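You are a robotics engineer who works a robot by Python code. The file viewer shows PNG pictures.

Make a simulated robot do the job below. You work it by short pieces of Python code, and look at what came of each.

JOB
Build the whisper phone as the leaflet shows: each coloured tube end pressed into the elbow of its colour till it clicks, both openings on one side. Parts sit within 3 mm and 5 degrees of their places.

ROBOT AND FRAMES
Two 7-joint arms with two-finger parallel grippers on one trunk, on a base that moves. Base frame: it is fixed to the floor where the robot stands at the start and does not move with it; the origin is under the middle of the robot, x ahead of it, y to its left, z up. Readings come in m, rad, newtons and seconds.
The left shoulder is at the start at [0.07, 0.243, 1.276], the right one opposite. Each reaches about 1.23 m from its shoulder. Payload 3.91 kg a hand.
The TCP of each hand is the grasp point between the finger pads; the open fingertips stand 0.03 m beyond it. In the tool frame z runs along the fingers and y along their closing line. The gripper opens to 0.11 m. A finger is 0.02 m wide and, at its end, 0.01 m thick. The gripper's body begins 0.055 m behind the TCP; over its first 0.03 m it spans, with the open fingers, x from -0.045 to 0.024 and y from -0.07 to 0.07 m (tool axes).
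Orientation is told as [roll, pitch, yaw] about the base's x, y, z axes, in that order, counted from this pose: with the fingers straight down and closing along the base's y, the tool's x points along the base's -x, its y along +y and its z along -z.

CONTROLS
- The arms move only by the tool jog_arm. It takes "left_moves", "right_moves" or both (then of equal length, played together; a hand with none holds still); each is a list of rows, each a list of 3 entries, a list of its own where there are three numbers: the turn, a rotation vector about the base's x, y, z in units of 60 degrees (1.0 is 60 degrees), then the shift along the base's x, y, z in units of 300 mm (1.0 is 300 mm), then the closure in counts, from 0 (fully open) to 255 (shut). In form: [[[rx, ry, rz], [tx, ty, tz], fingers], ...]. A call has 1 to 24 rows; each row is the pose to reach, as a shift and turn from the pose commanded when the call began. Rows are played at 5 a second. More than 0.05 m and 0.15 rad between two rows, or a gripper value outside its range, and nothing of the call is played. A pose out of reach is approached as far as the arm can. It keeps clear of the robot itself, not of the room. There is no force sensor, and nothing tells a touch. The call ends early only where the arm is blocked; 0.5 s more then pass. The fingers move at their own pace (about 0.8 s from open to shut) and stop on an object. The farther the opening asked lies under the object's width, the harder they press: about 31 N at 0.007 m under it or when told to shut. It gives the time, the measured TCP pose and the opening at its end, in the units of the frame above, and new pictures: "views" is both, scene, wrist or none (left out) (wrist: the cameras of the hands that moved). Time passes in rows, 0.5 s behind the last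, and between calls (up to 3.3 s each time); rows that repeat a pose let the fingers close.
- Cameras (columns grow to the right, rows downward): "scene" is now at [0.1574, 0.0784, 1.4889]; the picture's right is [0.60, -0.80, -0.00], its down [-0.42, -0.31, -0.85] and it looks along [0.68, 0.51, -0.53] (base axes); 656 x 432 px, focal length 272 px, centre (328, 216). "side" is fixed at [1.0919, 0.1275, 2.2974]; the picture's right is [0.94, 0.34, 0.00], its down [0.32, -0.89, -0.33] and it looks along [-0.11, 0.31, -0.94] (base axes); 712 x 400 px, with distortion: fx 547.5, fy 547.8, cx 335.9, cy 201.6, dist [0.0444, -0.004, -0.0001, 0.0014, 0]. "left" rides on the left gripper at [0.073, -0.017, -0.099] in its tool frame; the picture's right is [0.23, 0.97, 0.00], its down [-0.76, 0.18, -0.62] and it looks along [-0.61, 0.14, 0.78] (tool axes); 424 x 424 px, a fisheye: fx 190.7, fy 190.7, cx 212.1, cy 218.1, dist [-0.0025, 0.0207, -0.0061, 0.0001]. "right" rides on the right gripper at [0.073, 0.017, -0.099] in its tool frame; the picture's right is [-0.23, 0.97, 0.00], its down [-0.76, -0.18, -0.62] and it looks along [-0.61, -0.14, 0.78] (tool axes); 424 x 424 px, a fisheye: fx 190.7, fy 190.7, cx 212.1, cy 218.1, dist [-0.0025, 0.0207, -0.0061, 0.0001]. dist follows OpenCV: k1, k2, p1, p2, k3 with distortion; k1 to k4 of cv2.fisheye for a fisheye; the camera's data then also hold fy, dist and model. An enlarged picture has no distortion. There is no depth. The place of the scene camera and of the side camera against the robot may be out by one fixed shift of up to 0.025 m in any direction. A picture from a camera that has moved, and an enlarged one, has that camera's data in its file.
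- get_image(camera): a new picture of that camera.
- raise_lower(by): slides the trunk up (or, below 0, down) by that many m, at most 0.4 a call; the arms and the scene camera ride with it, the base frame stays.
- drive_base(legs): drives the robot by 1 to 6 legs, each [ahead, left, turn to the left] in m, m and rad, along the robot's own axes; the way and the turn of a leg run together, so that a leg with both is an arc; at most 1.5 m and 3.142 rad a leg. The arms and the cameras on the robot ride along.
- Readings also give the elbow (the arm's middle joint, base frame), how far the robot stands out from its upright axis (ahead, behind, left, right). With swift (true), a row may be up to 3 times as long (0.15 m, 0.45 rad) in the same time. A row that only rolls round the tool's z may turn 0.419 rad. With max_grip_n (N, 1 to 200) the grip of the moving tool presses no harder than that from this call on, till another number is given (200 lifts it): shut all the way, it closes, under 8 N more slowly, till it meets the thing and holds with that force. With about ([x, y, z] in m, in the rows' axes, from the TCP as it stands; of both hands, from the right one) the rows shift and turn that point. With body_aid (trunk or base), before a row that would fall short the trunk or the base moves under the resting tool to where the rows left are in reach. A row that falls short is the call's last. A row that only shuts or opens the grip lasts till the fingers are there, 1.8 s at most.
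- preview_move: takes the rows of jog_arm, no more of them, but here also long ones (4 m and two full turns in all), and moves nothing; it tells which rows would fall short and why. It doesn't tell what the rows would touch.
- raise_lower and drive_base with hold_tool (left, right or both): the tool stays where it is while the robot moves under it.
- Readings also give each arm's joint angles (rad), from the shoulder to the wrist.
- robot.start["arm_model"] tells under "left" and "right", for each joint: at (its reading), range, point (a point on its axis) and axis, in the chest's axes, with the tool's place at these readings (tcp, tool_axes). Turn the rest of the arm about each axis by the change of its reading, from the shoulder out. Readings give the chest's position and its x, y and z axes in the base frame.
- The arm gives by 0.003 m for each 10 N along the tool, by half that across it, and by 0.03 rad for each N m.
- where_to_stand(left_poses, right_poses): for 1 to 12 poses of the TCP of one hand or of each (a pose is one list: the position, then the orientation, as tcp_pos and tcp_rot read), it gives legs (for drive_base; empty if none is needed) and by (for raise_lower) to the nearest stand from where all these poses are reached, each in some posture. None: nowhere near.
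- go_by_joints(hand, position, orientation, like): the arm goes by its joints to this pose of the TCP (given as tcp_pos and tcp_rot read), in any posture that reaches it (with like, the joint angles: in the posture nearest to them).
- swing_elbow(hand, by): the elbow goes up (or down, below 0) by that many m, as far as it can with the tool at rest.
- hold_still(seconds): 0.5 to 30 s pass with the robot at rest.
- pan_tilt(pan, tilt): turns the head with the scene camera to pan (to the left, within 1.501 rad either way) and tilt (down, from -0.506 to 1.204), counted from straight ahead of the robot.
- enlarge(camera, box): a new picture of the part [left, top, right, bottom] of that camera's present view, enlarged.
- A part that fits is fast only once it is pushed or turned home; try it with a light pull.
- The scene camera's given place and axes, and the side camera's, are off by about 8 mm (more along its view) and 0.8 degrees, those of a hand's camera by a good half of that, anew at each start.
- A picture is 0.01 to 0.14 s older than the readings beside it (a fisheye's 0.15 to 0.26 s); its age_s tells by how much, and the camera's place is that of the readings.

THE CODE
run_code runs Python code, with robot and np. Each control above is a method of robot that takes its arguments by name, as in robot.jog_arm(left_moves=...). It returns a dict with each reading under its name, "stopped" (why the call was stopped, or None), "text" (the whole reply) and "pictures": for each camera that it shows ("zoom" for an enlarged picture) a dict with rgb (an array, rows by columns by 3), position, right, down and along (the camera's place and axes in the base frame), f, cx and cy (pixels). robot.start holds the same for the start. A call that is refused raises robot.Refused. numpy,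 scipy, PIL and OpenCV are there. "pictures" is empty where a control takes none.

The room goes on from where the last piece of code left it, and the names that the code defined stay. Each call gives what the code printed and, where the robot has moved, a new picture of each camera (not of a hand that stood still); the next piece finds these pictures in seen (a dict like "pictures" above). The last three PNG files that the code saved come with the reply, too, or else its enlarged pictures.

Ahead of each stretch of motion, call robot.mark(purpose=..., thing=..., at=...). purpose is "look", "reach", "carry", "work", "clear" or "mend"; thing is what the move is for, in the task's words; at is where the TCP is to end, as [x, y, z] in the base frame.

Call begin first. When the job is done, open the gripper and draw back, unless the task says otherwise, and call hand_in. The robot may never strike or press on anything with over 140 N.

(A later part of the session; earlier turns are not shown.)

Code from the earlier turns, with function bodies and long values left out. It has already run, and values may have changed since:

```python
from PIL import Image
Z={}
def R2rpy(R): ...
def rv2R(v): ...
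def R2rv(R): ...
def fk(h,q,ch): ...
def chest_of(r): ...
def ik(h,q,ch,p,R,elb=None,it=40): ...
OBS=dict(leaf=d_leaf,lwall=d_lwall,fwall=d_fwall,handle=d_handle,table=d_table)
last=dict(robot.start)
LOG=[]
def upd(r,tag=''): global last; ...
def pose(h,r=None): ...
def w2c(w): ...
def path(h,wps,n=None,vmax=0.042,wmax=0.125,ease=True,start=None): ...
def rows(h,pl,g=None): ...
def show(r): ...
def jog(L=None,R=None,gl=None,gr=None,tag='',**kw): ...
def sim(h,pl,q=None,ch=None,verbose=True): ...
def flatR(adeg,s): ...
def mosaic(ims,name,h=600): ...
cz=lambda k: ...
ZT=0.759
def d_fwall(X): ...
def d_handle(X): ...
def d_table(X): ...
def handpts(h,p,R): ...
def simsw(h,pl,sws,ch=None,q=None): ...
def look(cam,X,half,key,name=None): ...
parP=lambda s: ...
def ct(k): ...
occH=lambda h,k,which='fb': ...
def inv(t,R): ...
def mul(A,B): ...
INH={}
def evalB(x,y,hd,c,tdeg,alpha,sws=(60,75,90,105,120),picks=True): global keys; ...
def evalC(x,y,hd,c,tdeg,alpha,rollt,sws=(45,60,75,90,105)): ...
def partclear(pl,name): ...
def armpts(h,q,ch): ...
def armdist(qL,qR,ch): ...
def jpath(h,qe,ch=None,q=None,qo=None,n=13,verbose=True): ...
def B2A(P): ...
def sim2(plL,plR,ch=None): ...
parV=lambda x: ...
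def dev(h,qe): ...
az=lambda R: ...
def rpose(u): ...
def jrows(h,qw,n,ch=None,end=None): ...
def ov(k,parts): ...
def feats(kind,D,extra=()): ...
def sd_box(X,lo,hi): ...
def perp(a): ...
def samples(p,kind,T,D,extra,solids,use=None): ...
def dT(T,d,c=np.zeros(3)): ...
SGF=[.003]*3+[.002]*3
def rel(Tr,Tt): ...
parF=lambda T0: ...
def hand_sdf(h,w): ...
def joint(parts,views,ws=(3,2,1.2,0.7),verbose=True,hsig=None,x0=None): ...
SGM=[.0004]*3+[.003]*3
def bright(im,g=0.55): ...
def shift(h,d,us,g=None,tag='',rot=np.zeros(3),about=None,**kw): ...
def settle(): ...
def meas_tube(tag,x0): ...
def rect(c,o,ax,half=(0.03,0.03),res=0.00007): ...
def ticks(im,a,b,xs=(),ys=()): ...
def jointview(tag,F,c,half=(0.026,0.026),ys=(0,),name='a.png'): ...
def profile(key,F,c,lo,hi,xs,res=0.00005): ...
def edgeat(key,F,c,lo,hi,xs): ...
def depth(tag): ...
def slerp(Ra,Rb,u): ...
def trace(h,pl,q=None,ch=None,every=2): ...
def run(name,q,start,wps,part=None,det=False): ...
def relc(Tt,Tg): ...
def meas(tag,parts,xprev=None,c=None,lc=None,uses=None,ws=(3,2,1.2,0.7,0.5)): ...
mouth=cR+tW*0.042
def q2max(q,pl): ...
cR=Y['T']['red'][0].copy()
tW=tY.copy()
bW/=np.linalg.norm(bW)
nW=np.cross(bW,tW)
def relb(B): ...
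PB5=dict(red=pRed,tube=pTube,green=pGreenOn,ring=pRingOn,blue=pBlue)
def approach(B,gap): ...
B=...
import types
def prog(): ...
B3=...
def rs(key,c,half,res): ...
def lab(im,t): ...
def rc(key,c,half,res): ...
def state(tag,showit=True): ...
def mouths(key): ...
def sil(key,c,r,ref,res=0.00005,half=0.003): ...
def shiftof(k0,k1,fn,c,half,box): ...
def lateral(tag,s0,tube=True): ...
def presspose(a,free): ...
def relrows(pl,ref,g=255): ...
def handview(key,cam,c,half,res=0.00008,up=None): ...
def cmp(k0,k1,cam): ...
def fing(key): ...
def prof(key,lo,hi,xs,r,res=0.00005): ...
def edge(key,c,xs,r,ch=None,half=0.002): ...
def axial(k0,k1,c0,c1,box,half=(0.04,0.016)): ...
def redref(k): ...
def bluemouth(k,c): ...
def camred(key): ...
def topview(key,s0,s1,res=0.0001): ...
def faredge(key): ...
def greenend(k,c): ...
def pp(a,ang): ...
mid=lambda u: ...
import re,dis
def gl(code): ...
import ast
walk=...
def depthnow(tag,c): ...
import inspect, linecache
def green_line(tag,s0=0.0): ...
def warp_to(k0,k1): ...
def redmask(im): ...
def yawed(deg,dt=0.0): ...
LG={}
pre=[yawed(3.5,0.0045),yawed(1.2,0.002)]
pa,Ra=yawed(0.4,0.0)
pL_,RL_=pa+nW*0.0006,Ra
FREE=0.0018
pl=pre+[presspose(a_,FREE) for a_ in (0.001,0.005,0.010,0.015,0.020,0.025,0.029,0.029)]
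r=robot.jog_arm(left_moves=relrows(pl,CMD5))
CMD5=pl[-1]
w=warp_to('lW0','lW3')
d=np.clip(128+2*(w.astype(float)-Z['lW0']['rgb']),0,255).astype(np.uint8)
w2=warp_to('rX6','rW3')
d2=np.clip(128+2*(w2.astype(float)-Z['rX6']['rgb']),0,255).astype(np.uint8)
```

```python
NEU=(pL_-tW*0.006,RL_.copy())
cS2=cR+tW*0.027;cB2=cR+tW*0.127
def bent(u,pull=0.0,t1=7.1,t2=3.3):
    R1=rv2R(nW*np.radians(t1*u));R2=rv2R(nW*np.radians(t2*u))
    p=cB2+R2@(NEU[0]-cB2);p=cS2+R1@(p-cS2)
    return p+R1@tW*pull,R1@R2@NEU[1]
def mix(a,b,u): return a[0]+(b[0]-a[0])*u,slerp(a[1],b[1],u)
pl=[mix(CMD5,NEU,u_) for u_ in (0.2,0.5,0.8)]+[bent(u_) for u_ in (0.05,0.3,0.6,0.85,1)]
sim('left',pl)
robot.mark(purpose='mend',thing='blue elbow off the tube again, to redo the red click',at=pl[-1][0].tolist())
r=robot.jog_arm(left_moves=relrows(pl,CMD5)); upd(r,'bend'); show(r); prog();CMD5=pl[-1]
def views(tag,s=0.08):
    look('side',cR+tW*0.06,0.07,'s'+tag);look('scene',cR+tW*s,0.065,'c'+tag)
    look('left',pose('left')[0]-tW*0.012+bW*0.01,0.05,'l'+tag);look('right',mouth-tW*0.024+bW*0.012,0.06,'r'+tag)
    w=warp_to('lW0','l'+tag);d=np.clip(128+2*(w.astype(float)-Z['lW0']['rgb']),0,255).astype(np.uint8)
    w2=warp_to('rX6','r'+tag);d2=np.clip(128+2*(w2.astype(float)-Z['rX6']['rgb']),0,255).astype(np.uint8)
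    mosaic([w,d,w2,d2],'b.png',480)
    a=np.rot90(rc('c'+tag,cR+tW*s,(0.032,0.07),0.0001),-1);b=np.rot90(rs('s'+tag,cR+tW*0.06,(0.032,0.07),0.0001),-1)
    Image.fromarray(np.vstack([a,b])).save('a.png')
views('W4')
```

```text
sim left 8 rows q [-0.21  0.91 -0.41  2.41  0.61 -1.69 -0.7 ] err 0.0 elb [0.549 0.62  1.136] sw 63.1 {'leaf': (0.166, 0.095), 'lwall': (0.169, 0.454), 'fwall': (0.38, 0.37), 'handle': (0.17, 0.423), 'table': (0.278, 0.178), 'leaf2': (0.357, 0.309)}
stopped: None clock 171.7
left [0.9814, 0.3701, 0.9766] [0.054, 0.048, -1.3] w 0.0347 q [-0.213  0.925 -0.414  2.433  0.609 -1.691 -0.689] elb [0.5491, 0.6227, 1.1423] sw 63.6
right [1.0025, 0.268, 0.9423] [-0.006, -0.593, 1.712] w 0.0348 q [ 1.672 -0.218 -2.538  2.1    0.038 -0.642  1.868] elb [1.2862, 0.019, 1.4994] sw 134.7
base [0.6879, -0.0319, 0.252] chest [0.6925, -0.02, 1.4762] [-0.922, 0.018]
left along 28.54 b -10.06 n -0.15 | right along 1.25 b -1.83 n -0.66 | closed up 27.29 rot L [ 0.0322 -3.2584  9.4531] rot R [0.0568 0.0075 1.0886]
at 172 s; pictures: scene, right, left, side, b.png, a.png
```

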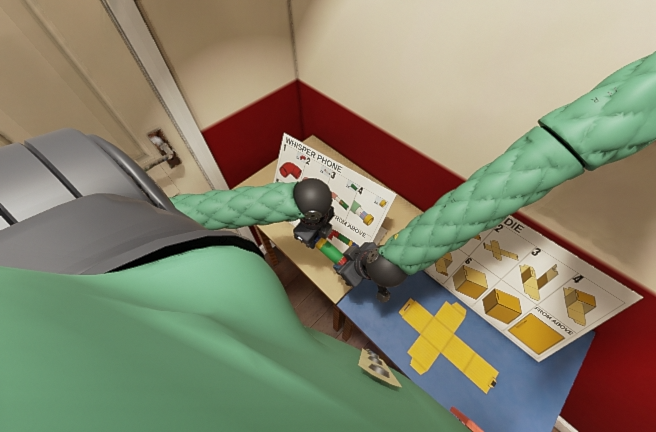

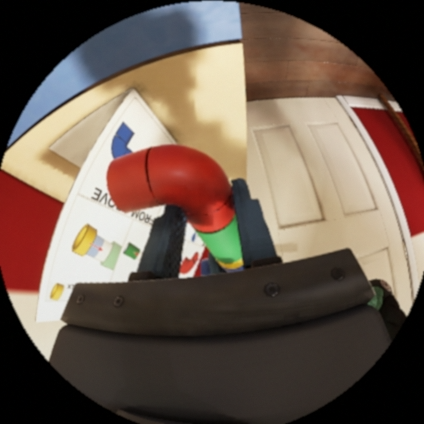

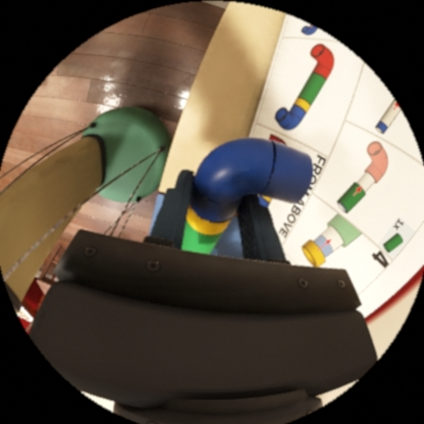

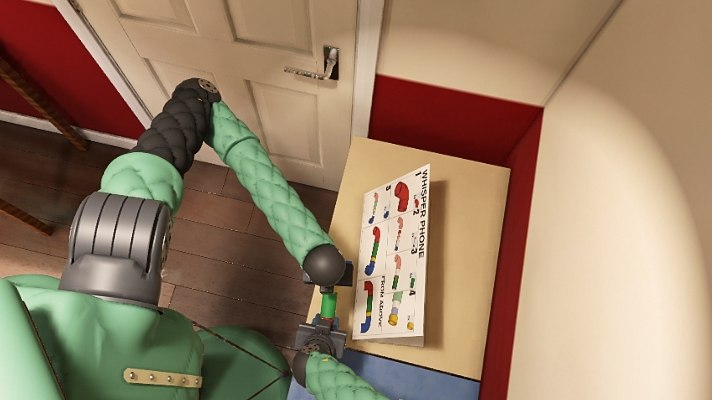

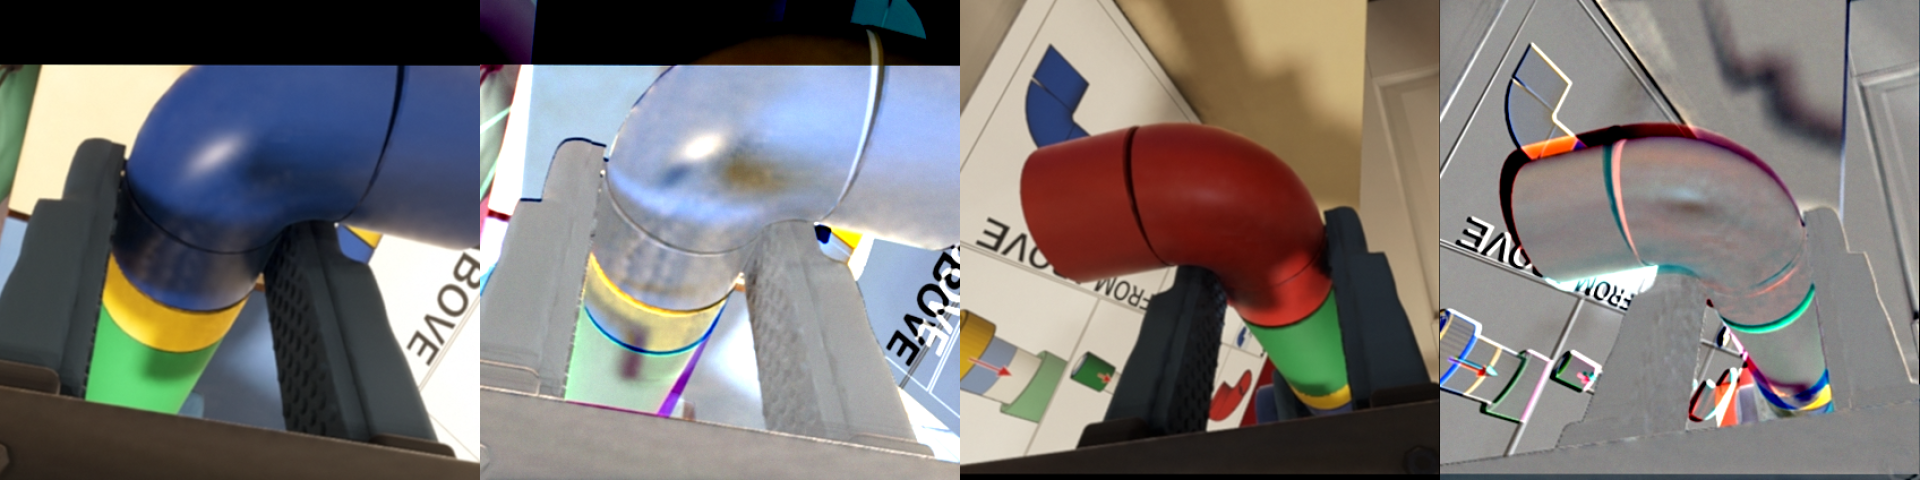

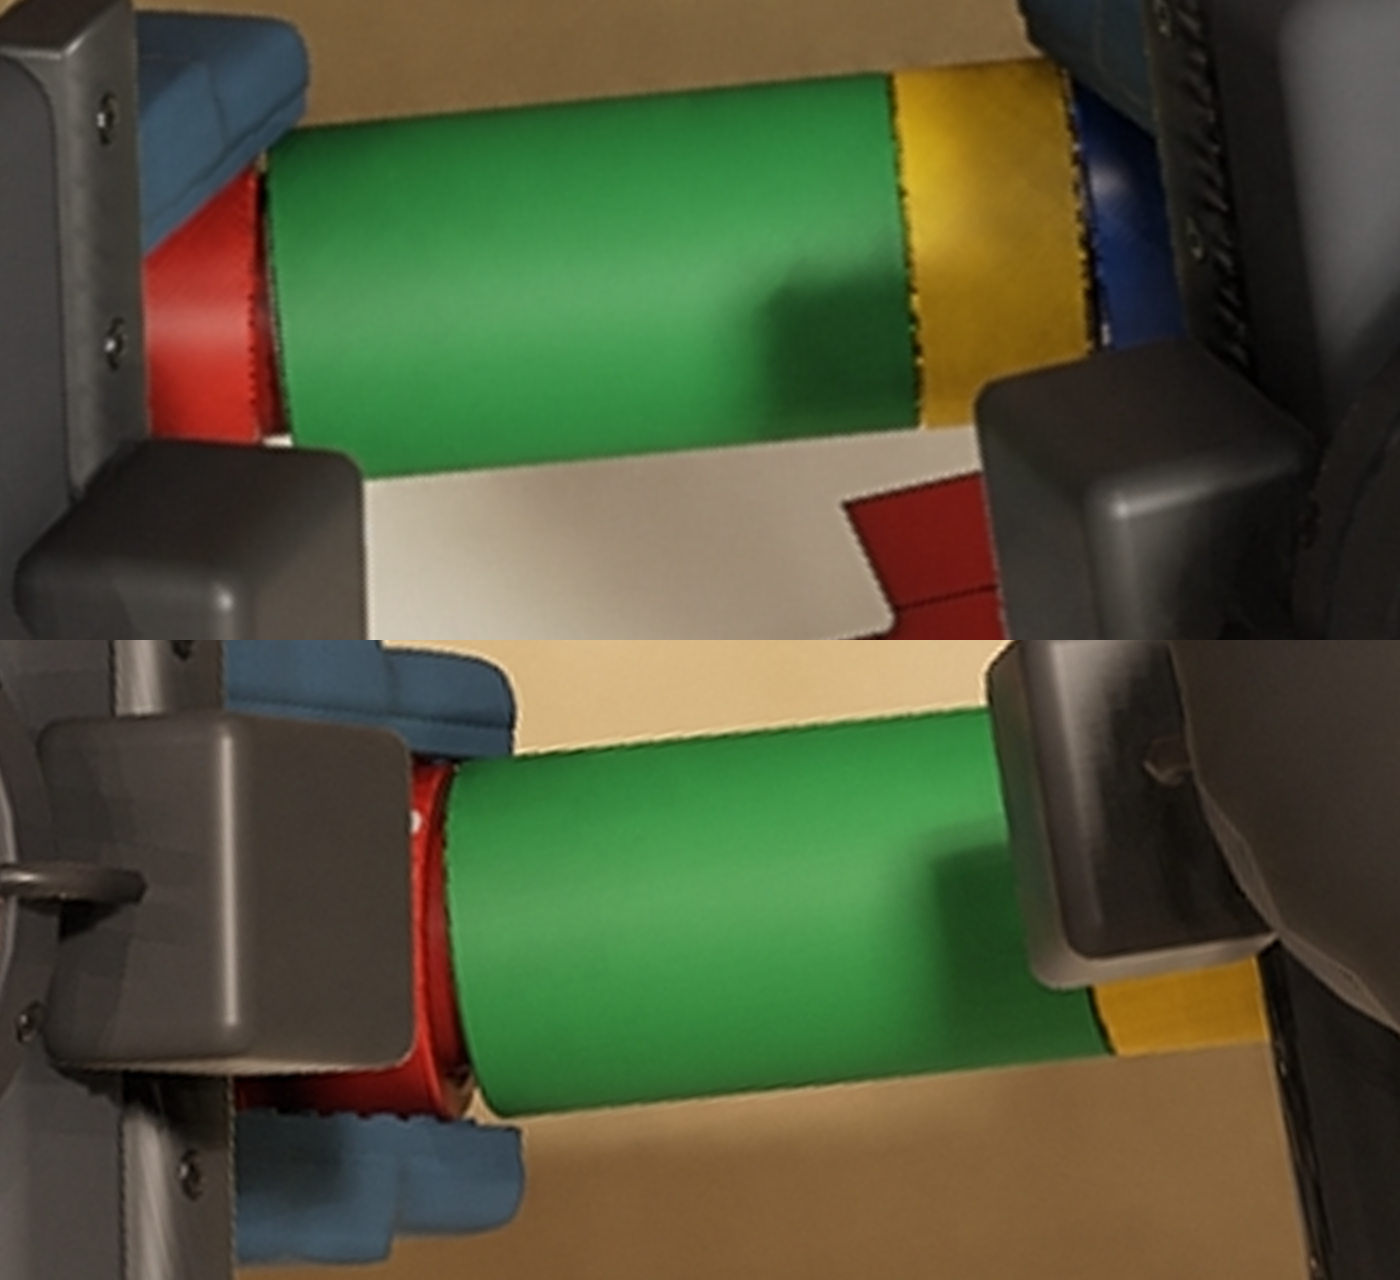

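```python
def offpose(t1,t2,droop,pull):
    p,Rr=bent(1,0.0,t1,t2);Rd=rv2R(-bW*np.radians(droop));ax=Rd@rv2R(nW*np.radians(t1))@tW
    return cS2+Rd@(p-cS2)+ax*pull,Rd@Rr
print('droop check',(offpose(0,0,2.5,0)[0]-NEU[0])@nW)
pl=[offpose(5.2,1.2,0.3,0.001),offpose(3.4,0,1.0,0.003),offpose(2.4,0,1.8,0.008),offpose(2.0,0,2.2,0.013)]
sim('left',pl)
robot.mark(purpose='mend',thing='blue elbow off the tube again, to redo the red click',at=pl[-1][0].tolist())
r=robot.jog_arm(left_moves=relrows(pl,CMD5)); upd(r,'blue off 1'); show(r); prog();CMD5=pl[-1]
views('W5',0.09)
```

```text
droop check -0.0045586773287026984
sim left 4 rows q [-0.18  0.97 -0.41  2.38  0.72 -1.65 -0.84] err 0.0 elb [0.559 0.641 1.157] sw 67.3 {'leaf': (0.169, 0.099), 'lwall': (0.157, 0.446), 'fwall': (0.386, 0.374), 'handle': (0.175, 0.405), 'table': (0.284, 0.183), 'leaf2': (0.375, 0.33)}
stopped: None clock 173.0
left [0.986, 0.3848, 0.9744] [0.008, 0.013, -1.431] w 0.0347 q [-0.194  0.969 -0.398  2.398  0.716 -1.649 -0.829] elb [0.5545, 0.6396, 1.1551] sw 67.3
right [1.0049, 0.2691, 0.9421] [-0.006, -0.59, 1.695] w 0.0348 q [ 1.67  -0.218 -2.534  2.098  0.047 -0.649  1.873] elb [1.2883, 0.0168, 1.4991] sw 134.4
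base [0.6879, -0.0319, 0.252] chest [0.6928, -0.0196, 1.4765] [-0.922, 0.018]
left along 15.74 b -3.83 n -6.38 | right along 0.53 b 0.68 n -1.10 | closed up 15.21 rot L [-2.4902 -0.8805  2.0992] rot R [-0.1137 -0.0141  0.1146]
at 173 s; pictures: scene, left, side, b.png, a.png
```

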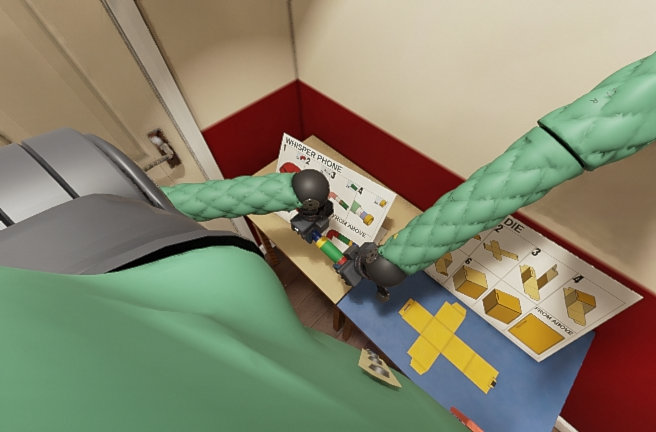

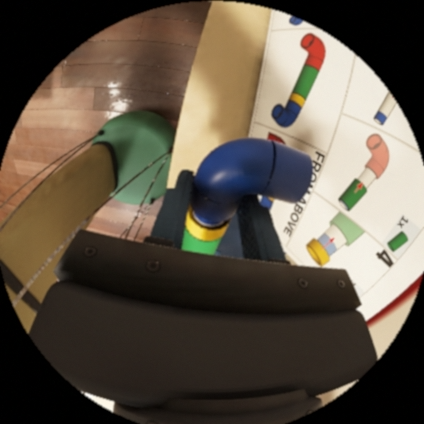

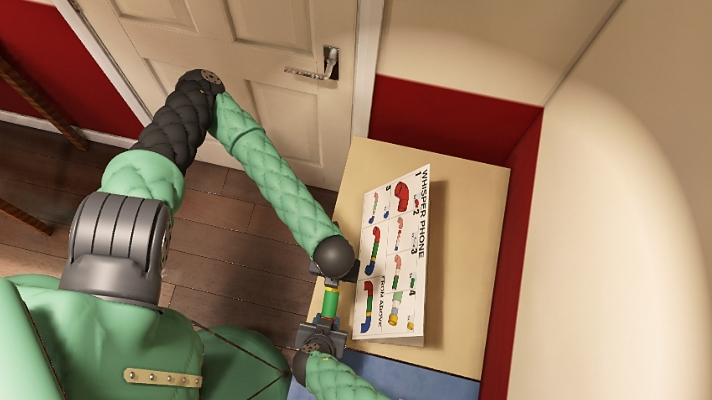

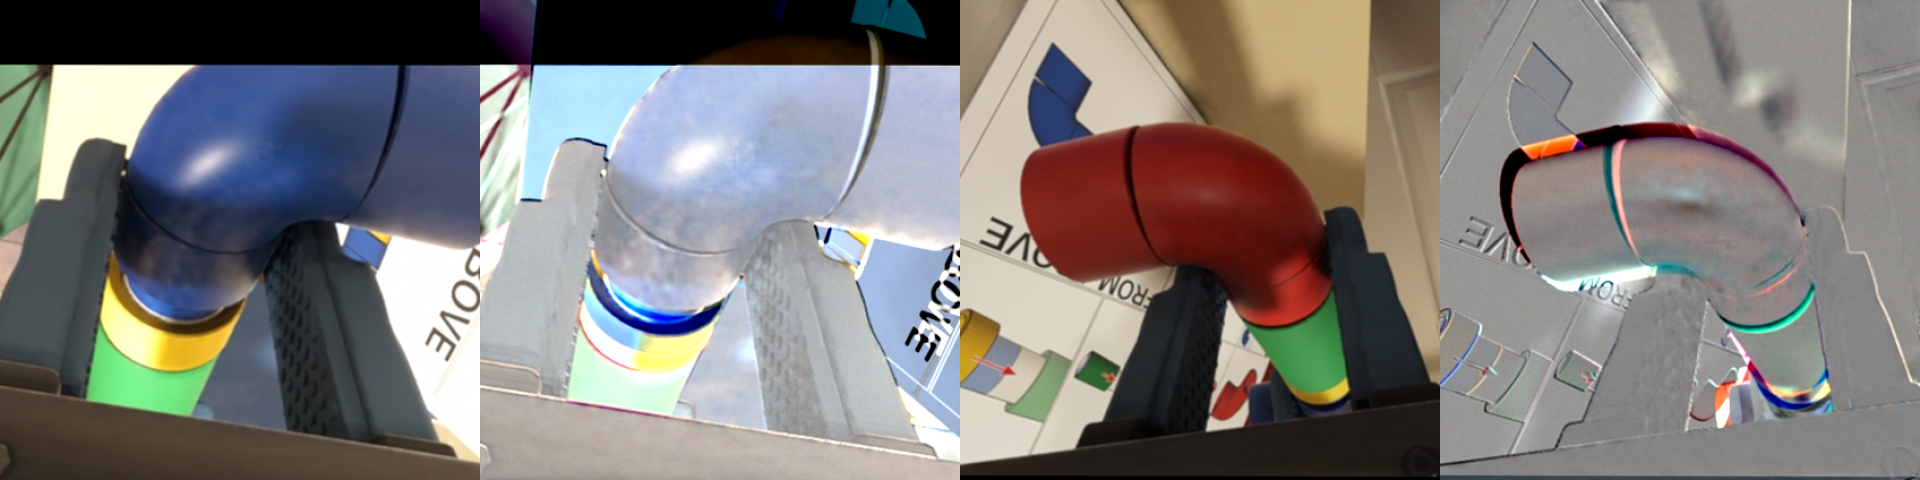

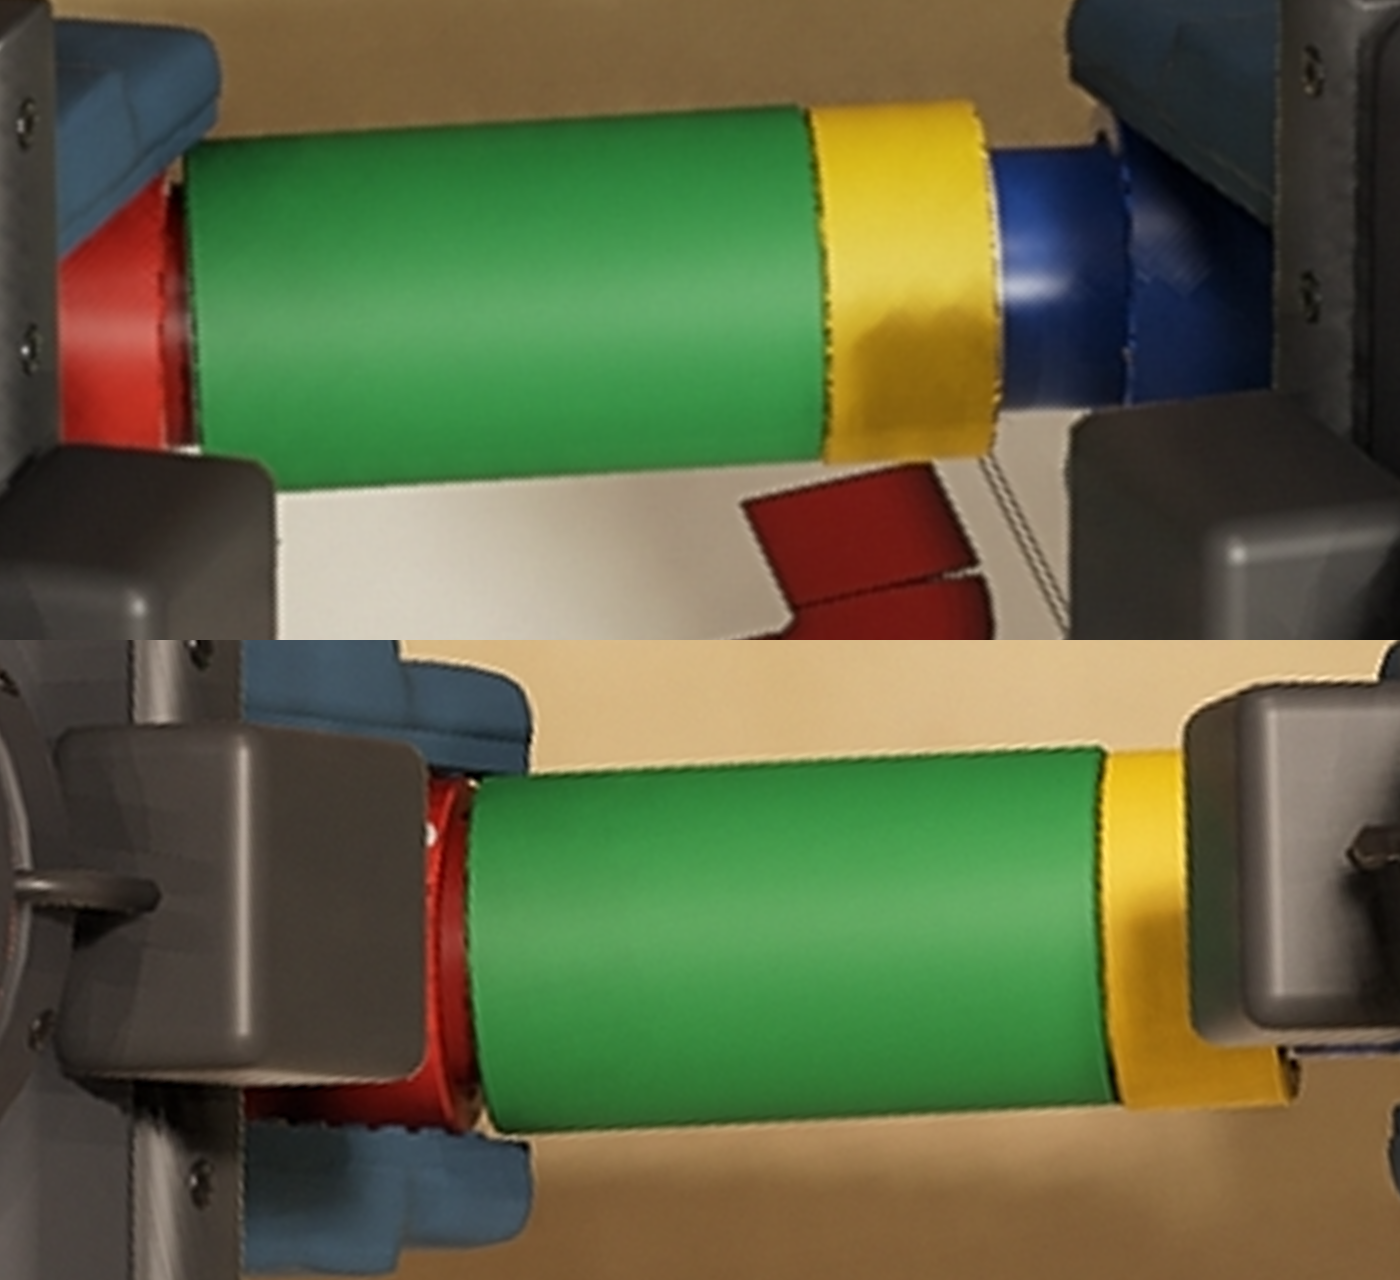

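```python
HL=pose('left');HR=pose('right')
TredIn=dT(B['In']['red'],np.r_[-0.0037,0,0,0,0,0])
Tred=mul(HR,TredIn)
# tube: 2 mm out, tilted -2.4 deg in b and 2 deg down, about the socket middle
Rt=rv2R(nW*np.radians(2.5))@rv2R(-bW*np.radians(2.0));T0=mul(Tred,B['In']['tube']);cS3=Tred[0]+tW*0.033
Tt=(cS3+Rt@(T0[0]+tW*0.002-cS3),Rt@T0[1])
PB8=dict(red=dict(PB5['red'],T=TredIn,sig=[.0015,.0007,.0007,.015,.02,.01]),
  tube=dict(PB5['tube'],T=mul(inv(*Tred),Tt),sig=[.0004,.0004,.001,.015,.015,.0001]),
  green=dict(PB5['green']),ring=dict(PB5['ring']),
  blue=dict(PB5['blue'],T=dT(B3['In']['blue'],np.r_[-0.0006,0,0,0,0,0]),sig=[.001,.0007,.0007,.012,.012,.012]))
x0=np.r_[np.zeros(30),B['x'][-30:]]
W5=meas('W5m',PB8,xprev=x0,c=cR+tW*0.1,lc=cR+tW*0.15+bW*0.01,uses=dict(l=dict(red=[],tube=[]),r=dict(tube=[],blue=[]),s=dict(tube=[])))
print(rel(W5['T']['red'],W5['T']['tube']));print(relb(W5))
for k,old in (('red',B['In']['red']),('blue',B3['In']['blue'])):
    d=mul(inv(*old),W5['In'][k]);print(k,'moved in hand',np.round((d[0]+d[1]@[0.032,0,0]-[0.032,0,0])*1e3,2),np.degrees(R2rv(d[1])).round(2))
```

```text
lW5m green {-1: (11, 0.08), 1: (14, 0.06)}
lW5m ring {-1: (8, 0.02), 0: (24, 0.2), 1: (24, 0.28)}
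lW5m blue {-1: (73, 0.32), 0: (22, 0.07), 1: (28, 0.11)}
rW5m red {-1: (75, 0.26), 0: (23, 0.07), 1: (28, 0.08)}
rW5m green {-1: (28, 0.05), 0: (11, 0.04), 1: (18, 0.06)}
rW5m ring {-1: (7, 0.16), 0: (5, 0.09), 1: (11, 0.11)}
sW5m red {0: (3, 0.4)}
sW5m green {-1: (61, 0.02), 0: (3, 0.89), 1: (21, 0.14)}
sW5m ring {-1: (11, 0.05), 0: (22, 0.04), 1: (6, 0.15)}
cW5m red {0: (11, 0.42)}
cW5m tube {-1: (8, 0.27), 2: (1, 0.96), 3: (1, 0.75)}
cW5m green {-1: (53, 0.06), 0: (12, 0.66), 1: (21, 0.13)}
cW5m ring {-1: (16, 0.26), 0: (21, 0.13), 1: (23, 0.22)}
cW5m blue {0: (17, 0.16)}
  d red [-0.03  0.1   0.11] [ 0.34  0.98 -0.12]
  d tube [ 0.29 -0.22 -1.6 ] [-0.17 -0.06 -0.  ]
  d green [-0.17 -0.1   0.14] [-0.01 -0.28 -0.  ]
  d ring [ 0.04 -0.01 -0.54] [-0.41  0.08 -0.  ]
  d blue [-1.03  0.12 -0.07] [ 0.51 -0.17 -1.39]
  d lW5m [-0.1   0.28  0.11] [-0.01 -0.04 -0.02]
  d rW5m [ 0.08 -0.01  0.11] [ 0.14 -0.05  0.  ]
  d sW5m [-0.09 -0.21  0.8 ] [ 0.01 -0.   -0.02]
  d cW5m [ 1.21 -0.23  1.9 ] [ 0.01  0.01 -0.05]
  d right hand [-1.62  0.82  3.18] [0.04 0.22 0.08]
gap -19.75  b 0.71  z(-n) -0.46 mm; tilt b -2.26 z 2.33 deg
gap -9.12  b 0.13  z(-n) -0.75 mm; tilt b 1.32 z 1.32; roll -0.94 deg
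red moved in hand [-3.73  0.1   0.11] [ 0.34  0.98 -0.12]
blue moved in hand [-1.63  0.12 -0.07] [ 0.51 -0.17 -1.39]
at 173 s; pictures: a.png, b.png
```

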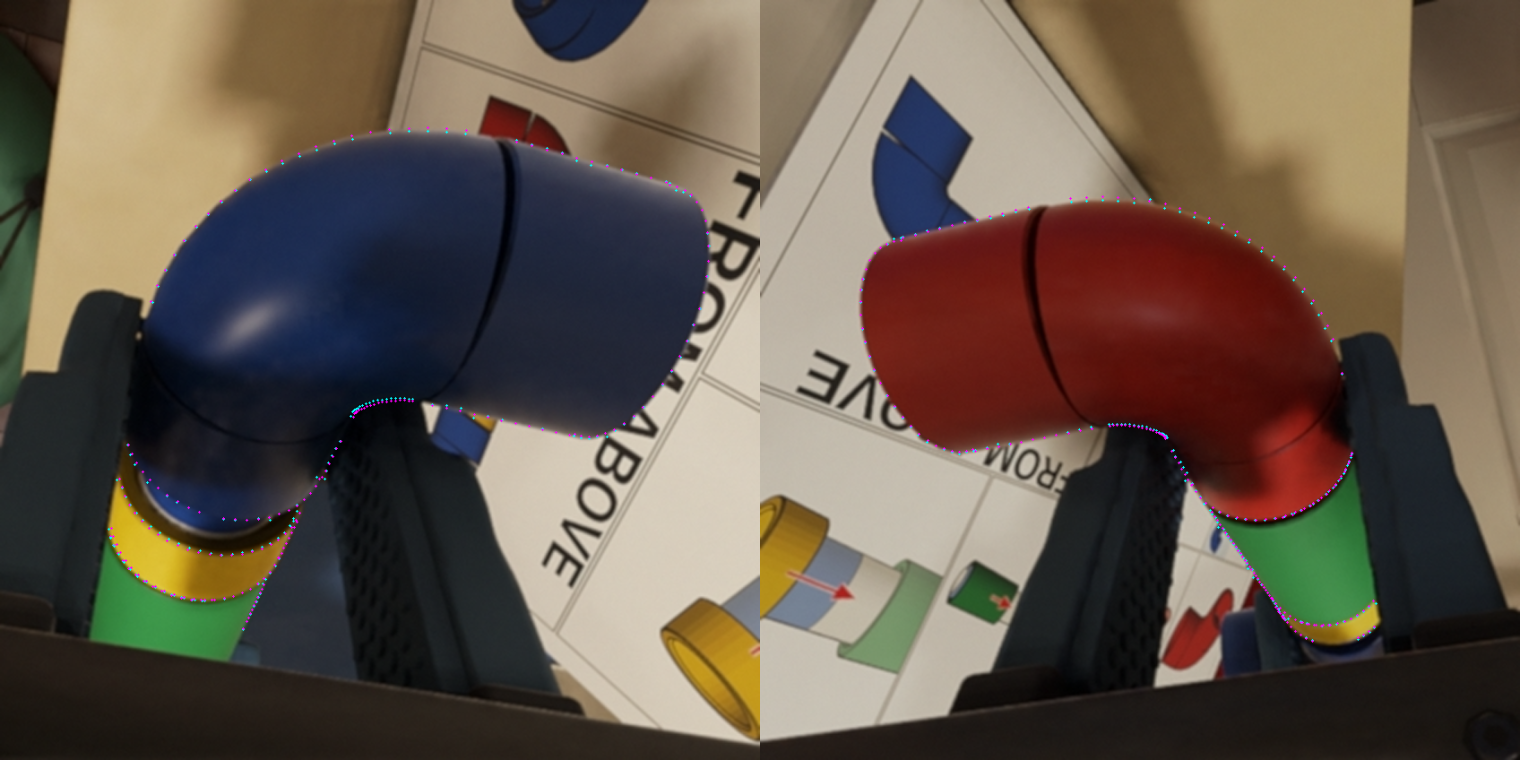

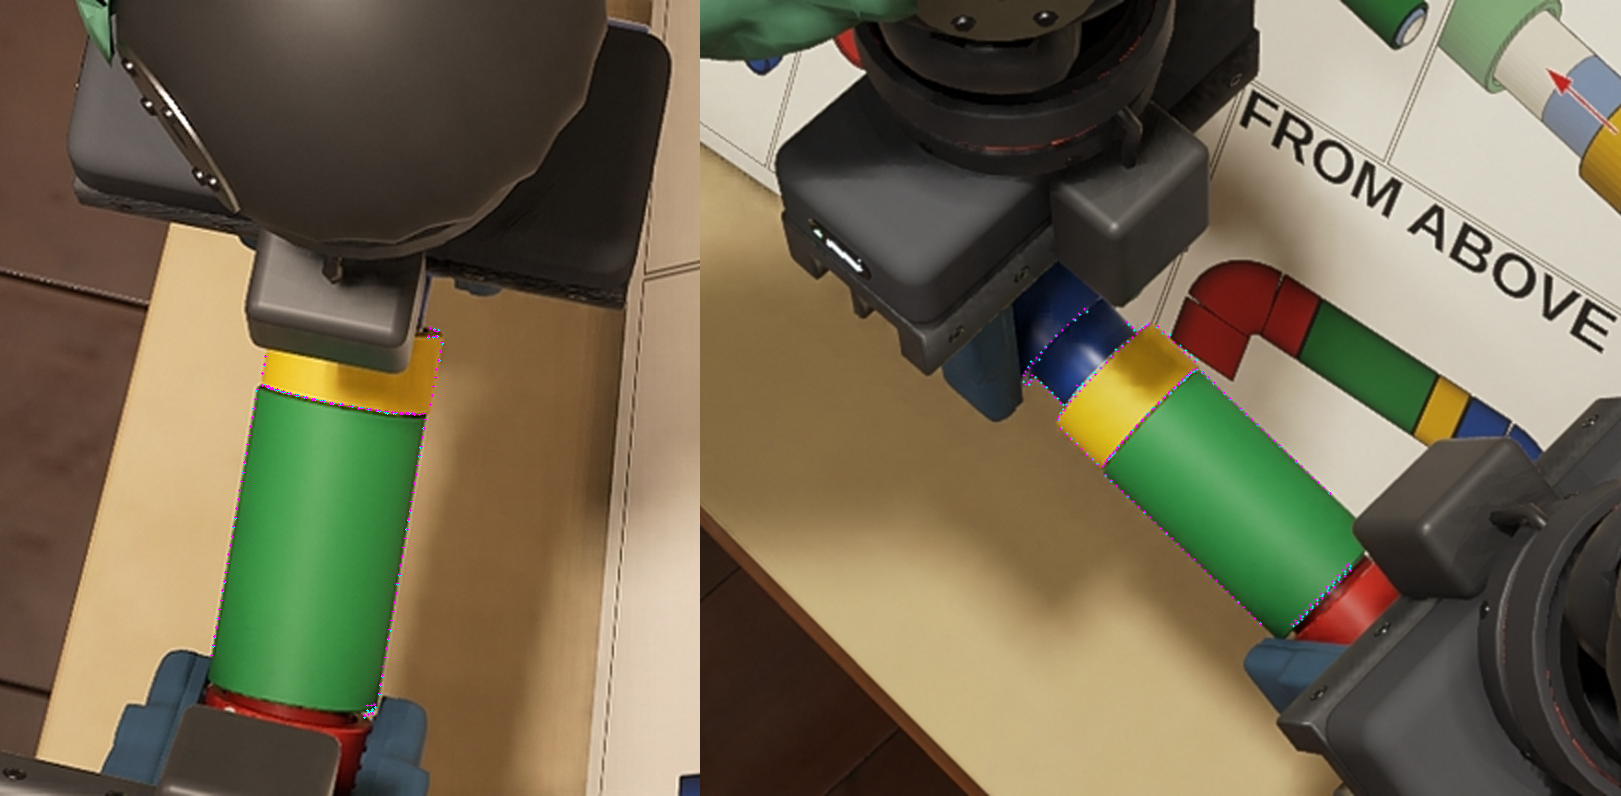

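```python
INH['blue']=W5['In']['blue']
Ttube=W5['T']['tube'];tT=Ttube[1][:,2]
def segd(X,a,b):
    u=np.clip(((X-a)@(b-a))/((b-a)@(b-a)),0,1);return np.linalg.norm(X-a-u[:,None]*(b-a),axis=1)
def tubeclear(pl,q=None,skip=0):
    q=np.array(last['left_joint angles']) if q is None else q;ch=chest_of(last);o=[]
    for p,Rr in pl:
        q,e=ik('left',q,ch,p,Rr,it=15);t,R_,P,A=fk('left',q,ch);u=np.linspace(0,1,20)[:,None]
        X=np.vstack([P[3]+u*(P[5]-P[3]),P[5]+u*(t-0.11*R_[:,2]-P[5])]);r_=np.r_[np.interp(u[:,0],[0,0.15,0.35,1],[0.088,0.07,0.056,0.043]),np.linspace(0.047,0.04,20)]
        a,b=Ttube[0],Ttube[0]+tT*0.12
        o.append(min((segd(X,a,b)-r_).min(),segd(handpts('left',t,R_),a,b).min())-0.018)
    return np.round(o,3)
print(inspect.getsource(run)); print(ZT)
PS=pose('left');qS=np.array(last['left_joint angles']);axB=-mul(PS,INH['blue'])[1][:,0]
for cx,cy,az in ((0.947,0.555,-83),(0.94,0.585,-80),(0.95,0.53,-83)):
    BL=(np.array([cx,cy,ZT+0.018]),flatR(az,1));gB,RB=mul(BL,inv(*INH['blue']))
    w=[(PS[0]+tT*0.018,PS[1]),(PS[0]+tT*0.06+[-0.006,0,-0.005],slerp(PS[1],RB,0.1)),((gB[0]+0.004,gB[1]-0.02,0.93),slerp(PS[1],RB,0.6)),(gB+[0,0,0.05],RB),(gB+[0,0,0.012],RB)]
    print('corner',cx,cy,'edge',round(cx-(0.877+0.112*(0.852-cy)),3),gB.round(4),R2rpy(RB).round(3))
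    q,P_,pl=run('down',qS,PS,w+[(gB,RB)],'blue');print(tubeclear(pl),q2max(qS,pl))
```

```text
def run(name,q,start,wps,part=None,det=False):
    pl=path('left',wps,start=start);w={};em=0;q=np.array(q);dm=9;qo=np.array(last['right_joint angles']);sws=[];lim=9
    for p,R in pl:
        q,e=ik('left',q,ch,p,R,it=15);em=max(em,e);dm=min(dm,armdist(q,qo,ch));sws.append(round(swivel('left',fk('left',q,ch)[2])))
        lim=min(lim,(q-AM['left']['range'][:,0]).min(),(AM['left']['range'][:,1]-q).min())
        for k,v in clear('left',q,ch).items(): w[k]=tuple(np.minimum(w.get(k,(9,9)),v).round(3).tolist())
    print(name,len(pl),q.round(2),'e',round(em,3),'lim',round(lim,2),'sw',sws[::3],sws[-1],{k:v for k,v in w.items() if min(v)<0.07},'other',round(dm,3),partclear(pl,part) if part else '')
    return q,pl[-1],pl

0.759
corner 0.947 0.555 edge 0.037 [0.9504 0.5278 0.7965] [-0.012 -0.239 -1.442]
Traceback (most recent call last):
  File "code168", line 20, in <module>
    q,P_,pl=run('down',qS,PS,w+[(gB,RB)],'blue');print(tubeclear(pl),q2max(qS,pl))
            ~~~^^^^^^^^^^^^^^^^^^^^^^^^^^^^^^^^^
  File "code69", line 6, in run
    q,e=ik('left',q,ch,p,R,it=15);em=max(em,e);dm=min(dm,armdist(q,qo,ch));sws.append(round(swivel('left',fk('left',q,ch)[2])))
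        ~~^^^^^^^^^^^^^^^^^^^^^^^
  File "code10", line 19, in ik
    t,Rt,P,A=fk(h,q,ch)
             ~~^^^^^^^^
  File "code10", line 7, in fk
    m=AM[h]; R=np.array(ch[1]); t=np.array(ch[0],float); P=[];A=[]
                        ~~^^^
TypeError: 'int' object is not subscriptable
at 173 s; pictures: none, as the robot has not moved
```

```python
ch=chest_of(last)
for cx,cy,az in ((0.947,0.555,-83),(0.94,0.585,-80),(0.95,0.53,-83)):
    BL=(np.array([cx,cy,ZT+0.018]),flatR(az,1));gB,RB=mul(BL,inv(*INH['blue']))
    w=[(PS[0]+tT*0.018,PS[1]),(PS[0]+tT*0.06+[-0.006,0,-0.005],slerp(PS[1],RB,0.1)),((gB[0]+0.004,gB[1]-0.02,0.93),slerp(PS[1],RB,0.6)),(gB+[0,0,0.05],RB),(gB+[0,0,0.012],RB)]
    print('corner',cx,cy,'edge',round(cx-(0.877+0.112*(0.852-cy)),3),gB.round(4),R2rpy(RB).round(3))
    q,P_,pl=run('down',qS,PS,w+[(gB,RB)],'blue');print(tubeclear(pl),q2max(qS,pl))
# check that no helper's global was overwritten since
new=set()
srcs={int(k[4:]):''.join(linecache.getlines(k)) for k in linecache.cache if re.fullmatch(r'code\d+',str(k))}
for n_,s_ in srcs.items():
    if n_>=146:
        try: walk(ast.parse(s_))
        except Exception as e_: pass
for f__ in [v for v in list(globals().values())+list(OBS.values()) if isinstance(v,types.FunctionType) and re.fullmatch(r'code\d+',v.__code__.co_filename) and int(v.__code__.co_filename[4:])<146]:
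    hit=gl(f__.__code__)&new
    if hit: print(f__.__name__,hit)
```

```text
corner 0.947 0.555 edge 0.037 [0.9504 0.5278 0.7965] [-0.012 -0.239 -1.442]
down 8 [-0.4   1.02 -0.27  1.92  1.04 -1.12 -1.33] e 0.0 lim 0.14 sw [71, 90, 89] 88 {'leaf': (0.076, 0.012), 'table': (0.104, 0.005)} other 0.087 {'leaf': 0.005, 'table': 0.0}
[-0.006  0.034  0.069  0.076  0.087  0.104  0.113  0.12 ] 1.18
corner 0.94 0.585 edge 0.033 [0.9449 0.558  0.7965] [-0.012 -0.239 -1.39 ]
down 9 [-0.43  1.04 -0.23  1.89  1.09 -1.09 -1.33] e 0.0 lim 0.14 sw [71, 92, 93] 90 {'leaf': (0.076, 0.01), 'table': (0.104, 0.005)} other 0.086 {'leaf': 0.005, 'table': 0.0}
[-0.007  0.032  0.071  0.093  0.107  0.12   0.135  0.143  0.148] 1.22
corner 0.95 0.53 edge 0.037 [0.9534 0.5028 0.7965] [-0.012 -0.239 -1.442]
down 8 [-0.38  1.   -0.29  1.95  1.   -1.14 -1.28] e 0.0 lim 0.14 sw [71, 87, 86] 86 {'leaf': (0.079, 0.015), 'table': (0.104, 0.005)} other 0.085 {'leaf': 0.008, 'table': 0.0}
[-0.007  0.031  0.058  0.053  0.064  0.08   0.09   0.096] 1.15
dev {'ch'}
run {'ch'}
q2max {'ch'}
presspose {'RL_', 'pL_', 'pR_'}
pp {'pL_', 'RL_'}
walk {'new'}
at 173 s; pictures: none, as the robot has not moved
```

```python
BL=(np.array([0.943,0.52,ZT+0.0177]),flatR(-83,1));gB,RB=mul(BL,inv(*INH['blue']))
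w=[(PS[0]+tT*0.018,PS[1]),(PS[0]+tT*0.055+[-0.008,0,-0.006],slerp(PS[1],RB,0.12)),((gB[0]+0.004,gB[1]-0.008,0.935),slerp(PS[1],RB,0.55)),(gB+[0,0,0.055],RB),(gB+[0,0,0.012],RB)]
pl=[(PS[0]+tT*0.005,PS[1]),(PS[0]+tT*0.013,PS[1])]
pl+=path('left',w[1:],start=pl[-1],vmax=0.036,wmax=0.11)+[(gB+[0,0,0.003],RB),(gB,RB),(gB,RB)]
gs=[255]*(len(pl)-1)+[w2c(0.054)]
sim('left',pl);print(tubeclear(pl),partclear(pl,'blue'))
pv=robot.preview_move(left_moves=rows('left',pl,gs))['text'];print(pv);assert 'every' in pv
robot.mark(purpose='mend',thing='blue elbow, set down while the red click is redone',at=gB.tolist())
r=jog(L=pl,gl=gs,tag='blue down')
look('side',cR+tW*0.07,0.08,'sW6');look('scene',cR+tW*0.08,0.07,'cW6');look('right',mouth-tW*0.024+bW*0.012,0.06,'rW6')
a=np.rot90(rc('cW6',cR+tW*0.08,(0.032,0.07),0.0001),-1);b=np.rot90(rs('sW6',cR+tW*0.08,(0.032,0.07),0.0001),-1)
Image.fromarray(np.vstack([a,b])).save('a.png')
```

```text
sim left 13 rows q [-0.4   1.   -0.3   1.97  0.98 -1.14 -1.27] err 0.0 elb [0.496 0.637 1.184] sw 85.9 {'leaf': (0.087, 0.024), 'lwall': (0.105, 0.291), 'fwall': (0.388, 0.376), 'handle': (0.178, 0.268), 'table': (0.104, 0.005), 'leaf2': (0.386, 0.34)}
[-0.012 -0.012  0.005  0.036  0.059  0.055  0.058  0.07   0.078  0.084  0.088  0.088  0.088] {'leaf': 0.017, 'table': 0.0}
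every row is in reach
stopped: None clock 175.8
left [0.9483, 0.4939, 0.7963] [-0.016, -0.238, -1.446] w 0.0538 q [-0.412  0.997 -0.284  1.99   0.969 -1.145 -1.257] elb [0.4942, 0.6346, 1.1863] sw 85.6
right [1.0049, 0.2691, 0.9422] [-0.005, -0.591, 1.691] w 0.0348 q [ 1.67  -0.216 -2.534  2.1    0.045 -0.649  1.874] elb [1.2883, 0.0169, 1.495] sw 134.4
base [0.6879, -0.0319, 0.252] chest [0.6919, -0.0199, 1.4764] [-0.922, 0.018]
at 176 s; pictures: scene, left, side, a.png
```

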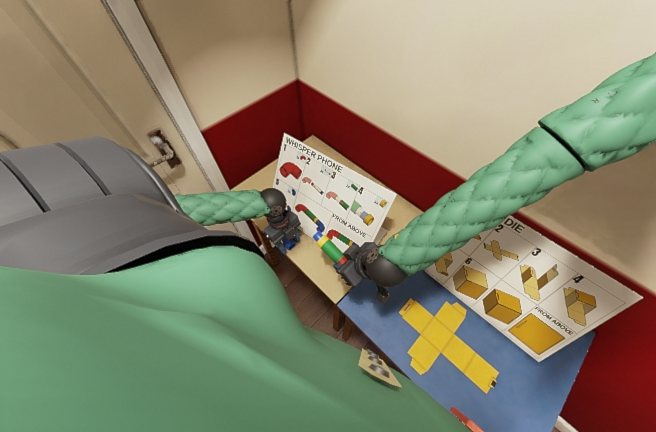

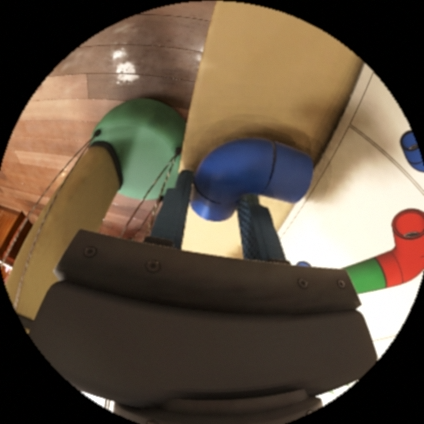

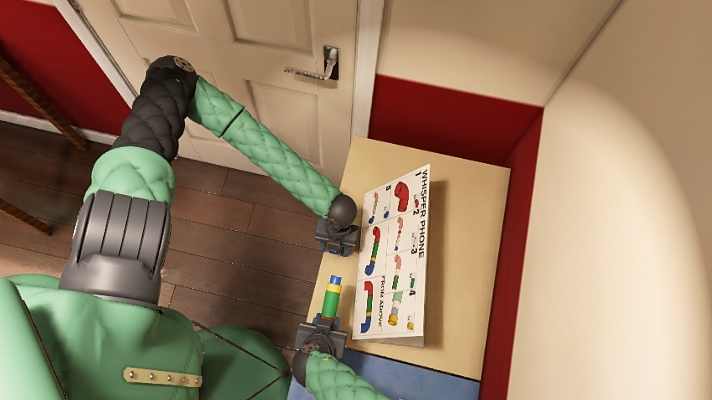

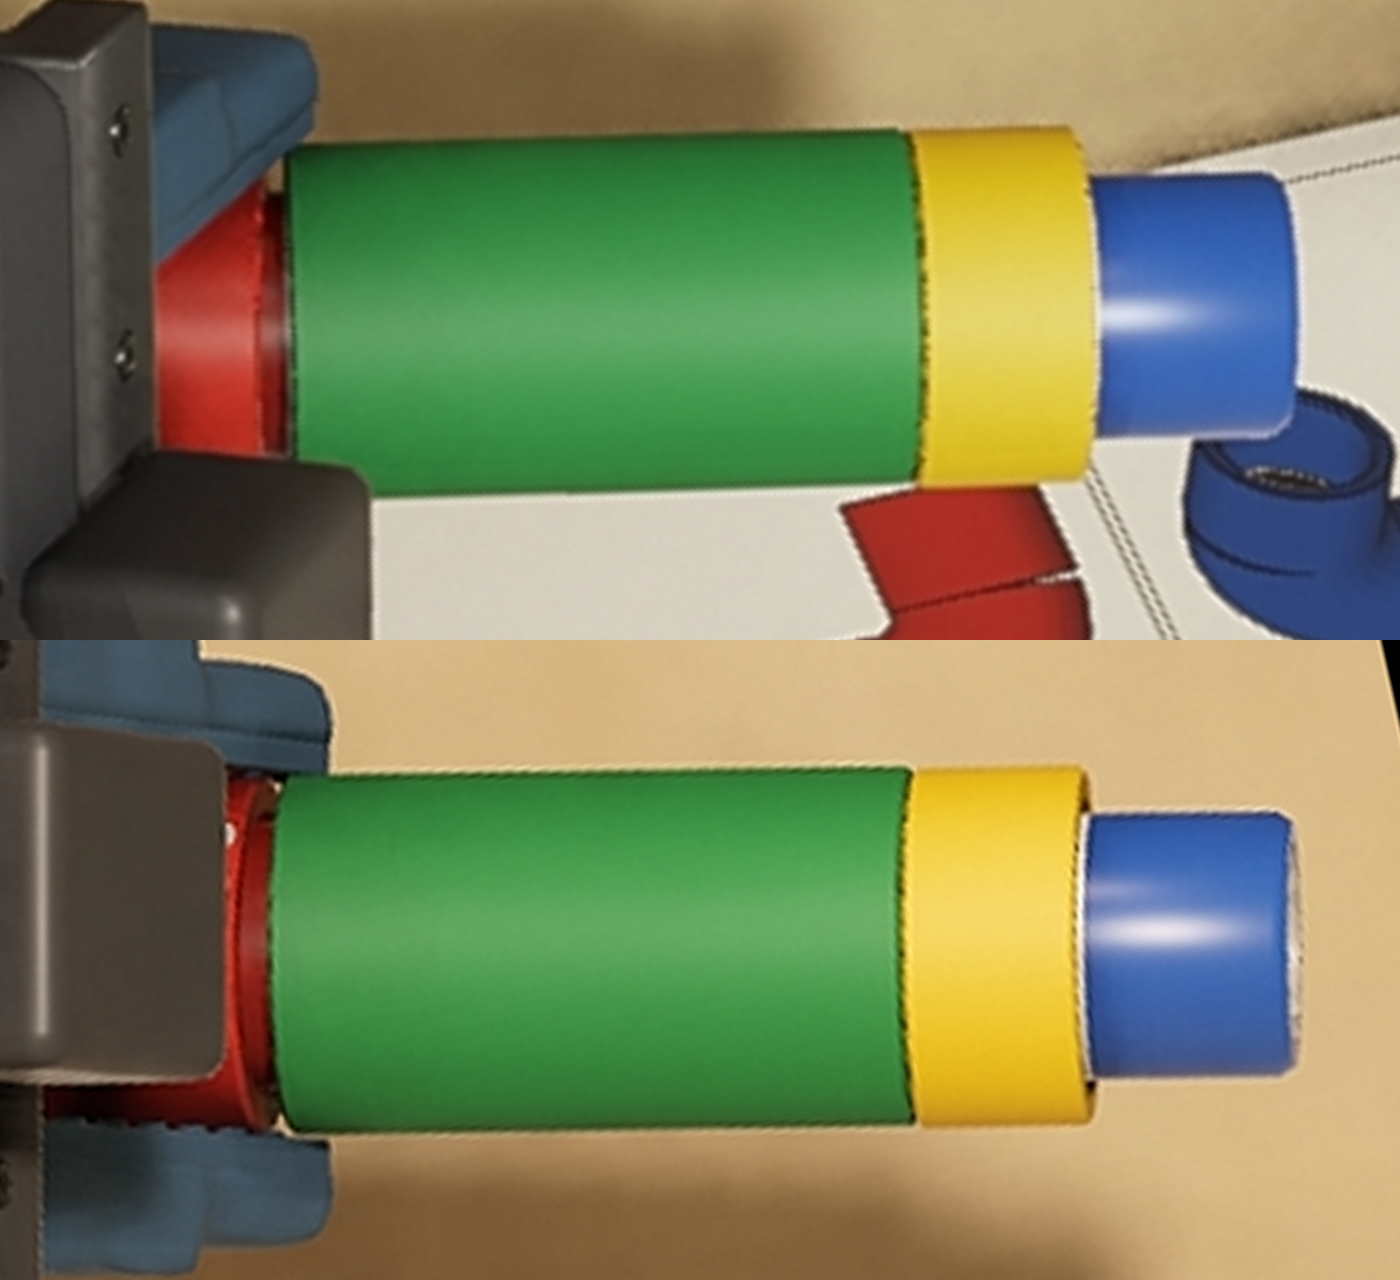

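```python
Tred=W5['T']['red']
def tubeT(b_deg,down_deg,out):
    Rt=rv2R(nW*np.radians(-b_deg))@rv2R(-bW*np.radians(down_deg));T0=mul(Tred,(np.array([0.0222+out,0,0]),B['In']['tube'][1]));c_=Tred[0]+Tred[1][:,0]*0.033
    return mul(inv(*Tred),(c_+Rt@(T0[0]-c_),Rt@T0[1]))
PB9=dict(red=dict(PB8['red'],T=W5['In']['red'],sig=[.0003]*3+[.003]*3),tube=dict(PB8['tube'],T=tubeT(-0.5,3.0,0.002),sig=[.0003,.0003,.001,.015,.015,.0001]),green=dict(PB5['green'],T=(np.array([0,0.0004,0.0205]),np.eye(3))),ring=dict(PB5['ring'],T=(np.array([0,0.0004,0.0826]),np.eye(3))))
def meas3(tag,parts,xr=None):
    vw={'r'+tag:dict(sig=SGM,use=dict(tube=[])),'s'+tag:dict(sig=SGF),'c'+tag:dict(sig=SGF)}
    G=joint(parts,vw,x0=np.r_[np.zeros(6*len(parts)),W5['x'][-24:]],ws=(3,2,1.2,0.7,0.5));im=G['ims']
    mosaic([im['s'+tag][:,350:1050],im['c'+tag][:,150:1150]],'b.png',796);return G
W6=meas3('W6',PB9);print(rel(W6['T']['red'],W6['T']['tube']))
Ttube=mul(Tred,W6['In']['tube']);tT=Ttube[1][:,2];print('ring end on tube',W6['In']['ring'][0][2]+0.017)
print('socket axis now: b %.2f n %.2f deg'%(np.degrees(Tred[1][:,0]@bW),np.degrees(Tred[1][:,0]@nW)),'tube: b %.2f n %.2f'%(np.degrees(tT@bW),np.degrees(tT@nW)))
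print('faredge',faredge('rW6')[0],greenend('cW6',102.5)-redref('cW6'))
```

```text
rW6 red {-1: (76, 0.29), 0: (23, 0.06), 1: (28, 0.1)}
rW6 green {-1: (27, 0.13), 1: (19, 0.07)}
rW6 ring {-1: (5, 0.04), 0: (6, 0.1), 1: (16, 0.08)}
sW6 red {0: (3, 0.09)}
sW6 tube {-1: (18, 0.14), 1: (23, 0.54), 3: (23, 0.16)}
sW6 green {-1: (60, 0.03), 0: (3, 0.79), 1: (22, 0.05)}
sW6 ring {-1: (16, 0.02), 0: (23, 0.12), 1: (30, 0.51)}
cW6 red {0: (11, 0.18)}
cW6 tube {-1: (18, 0.25), 1: (24, 0.12), 3: (16, 0.1)}
cW6 green {-1: (53, 0.08), 0: (11, 0.54), 1: (22, 0.08)}
cW6 ring {-1: (16, 0.02), 0: (22, 0.1), 1: (23, 0.22)}
  d red [ 0.04 -0.03 -0.05] [-0.01 -0.01 -0.02]
  d tube [ 0.    0.02 -3.08] [ 0.26 -0.28  0.  ]
  d green [-0.22  0.21  0.16] [-0.07 -0.12  0.  ]
  d ring [-0.13  0.19 -0.41] [-0.19 -0.14 -0.  ]
  d rW6 [-0.03 -0.07  0.02] [ 0.07  0.01 -0.01]
  d sW6 [-0.35  1.13  0.93] [-0.   -0.    0.05]
  d cW6 [ 2.47 -0.12  0.22] [ 0.01  0.04 -0.03]
  d right hand [-1.25  0.76  0.09] [-0.03  0.07 -0.08]
gap -20.86  b 0.09  z(-n) -0.61 mm; tilt b -0.46 z 2.90 deg
ring end on tube 0.09919398427772504
socket axis now: b -0.39 n 1.08 deg tube: b -0.87 n -1.82
faredge [93.88 93.33 92.7  92.05 90.53] 101.49999999999973
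at 176 s; pictures: b.png
```

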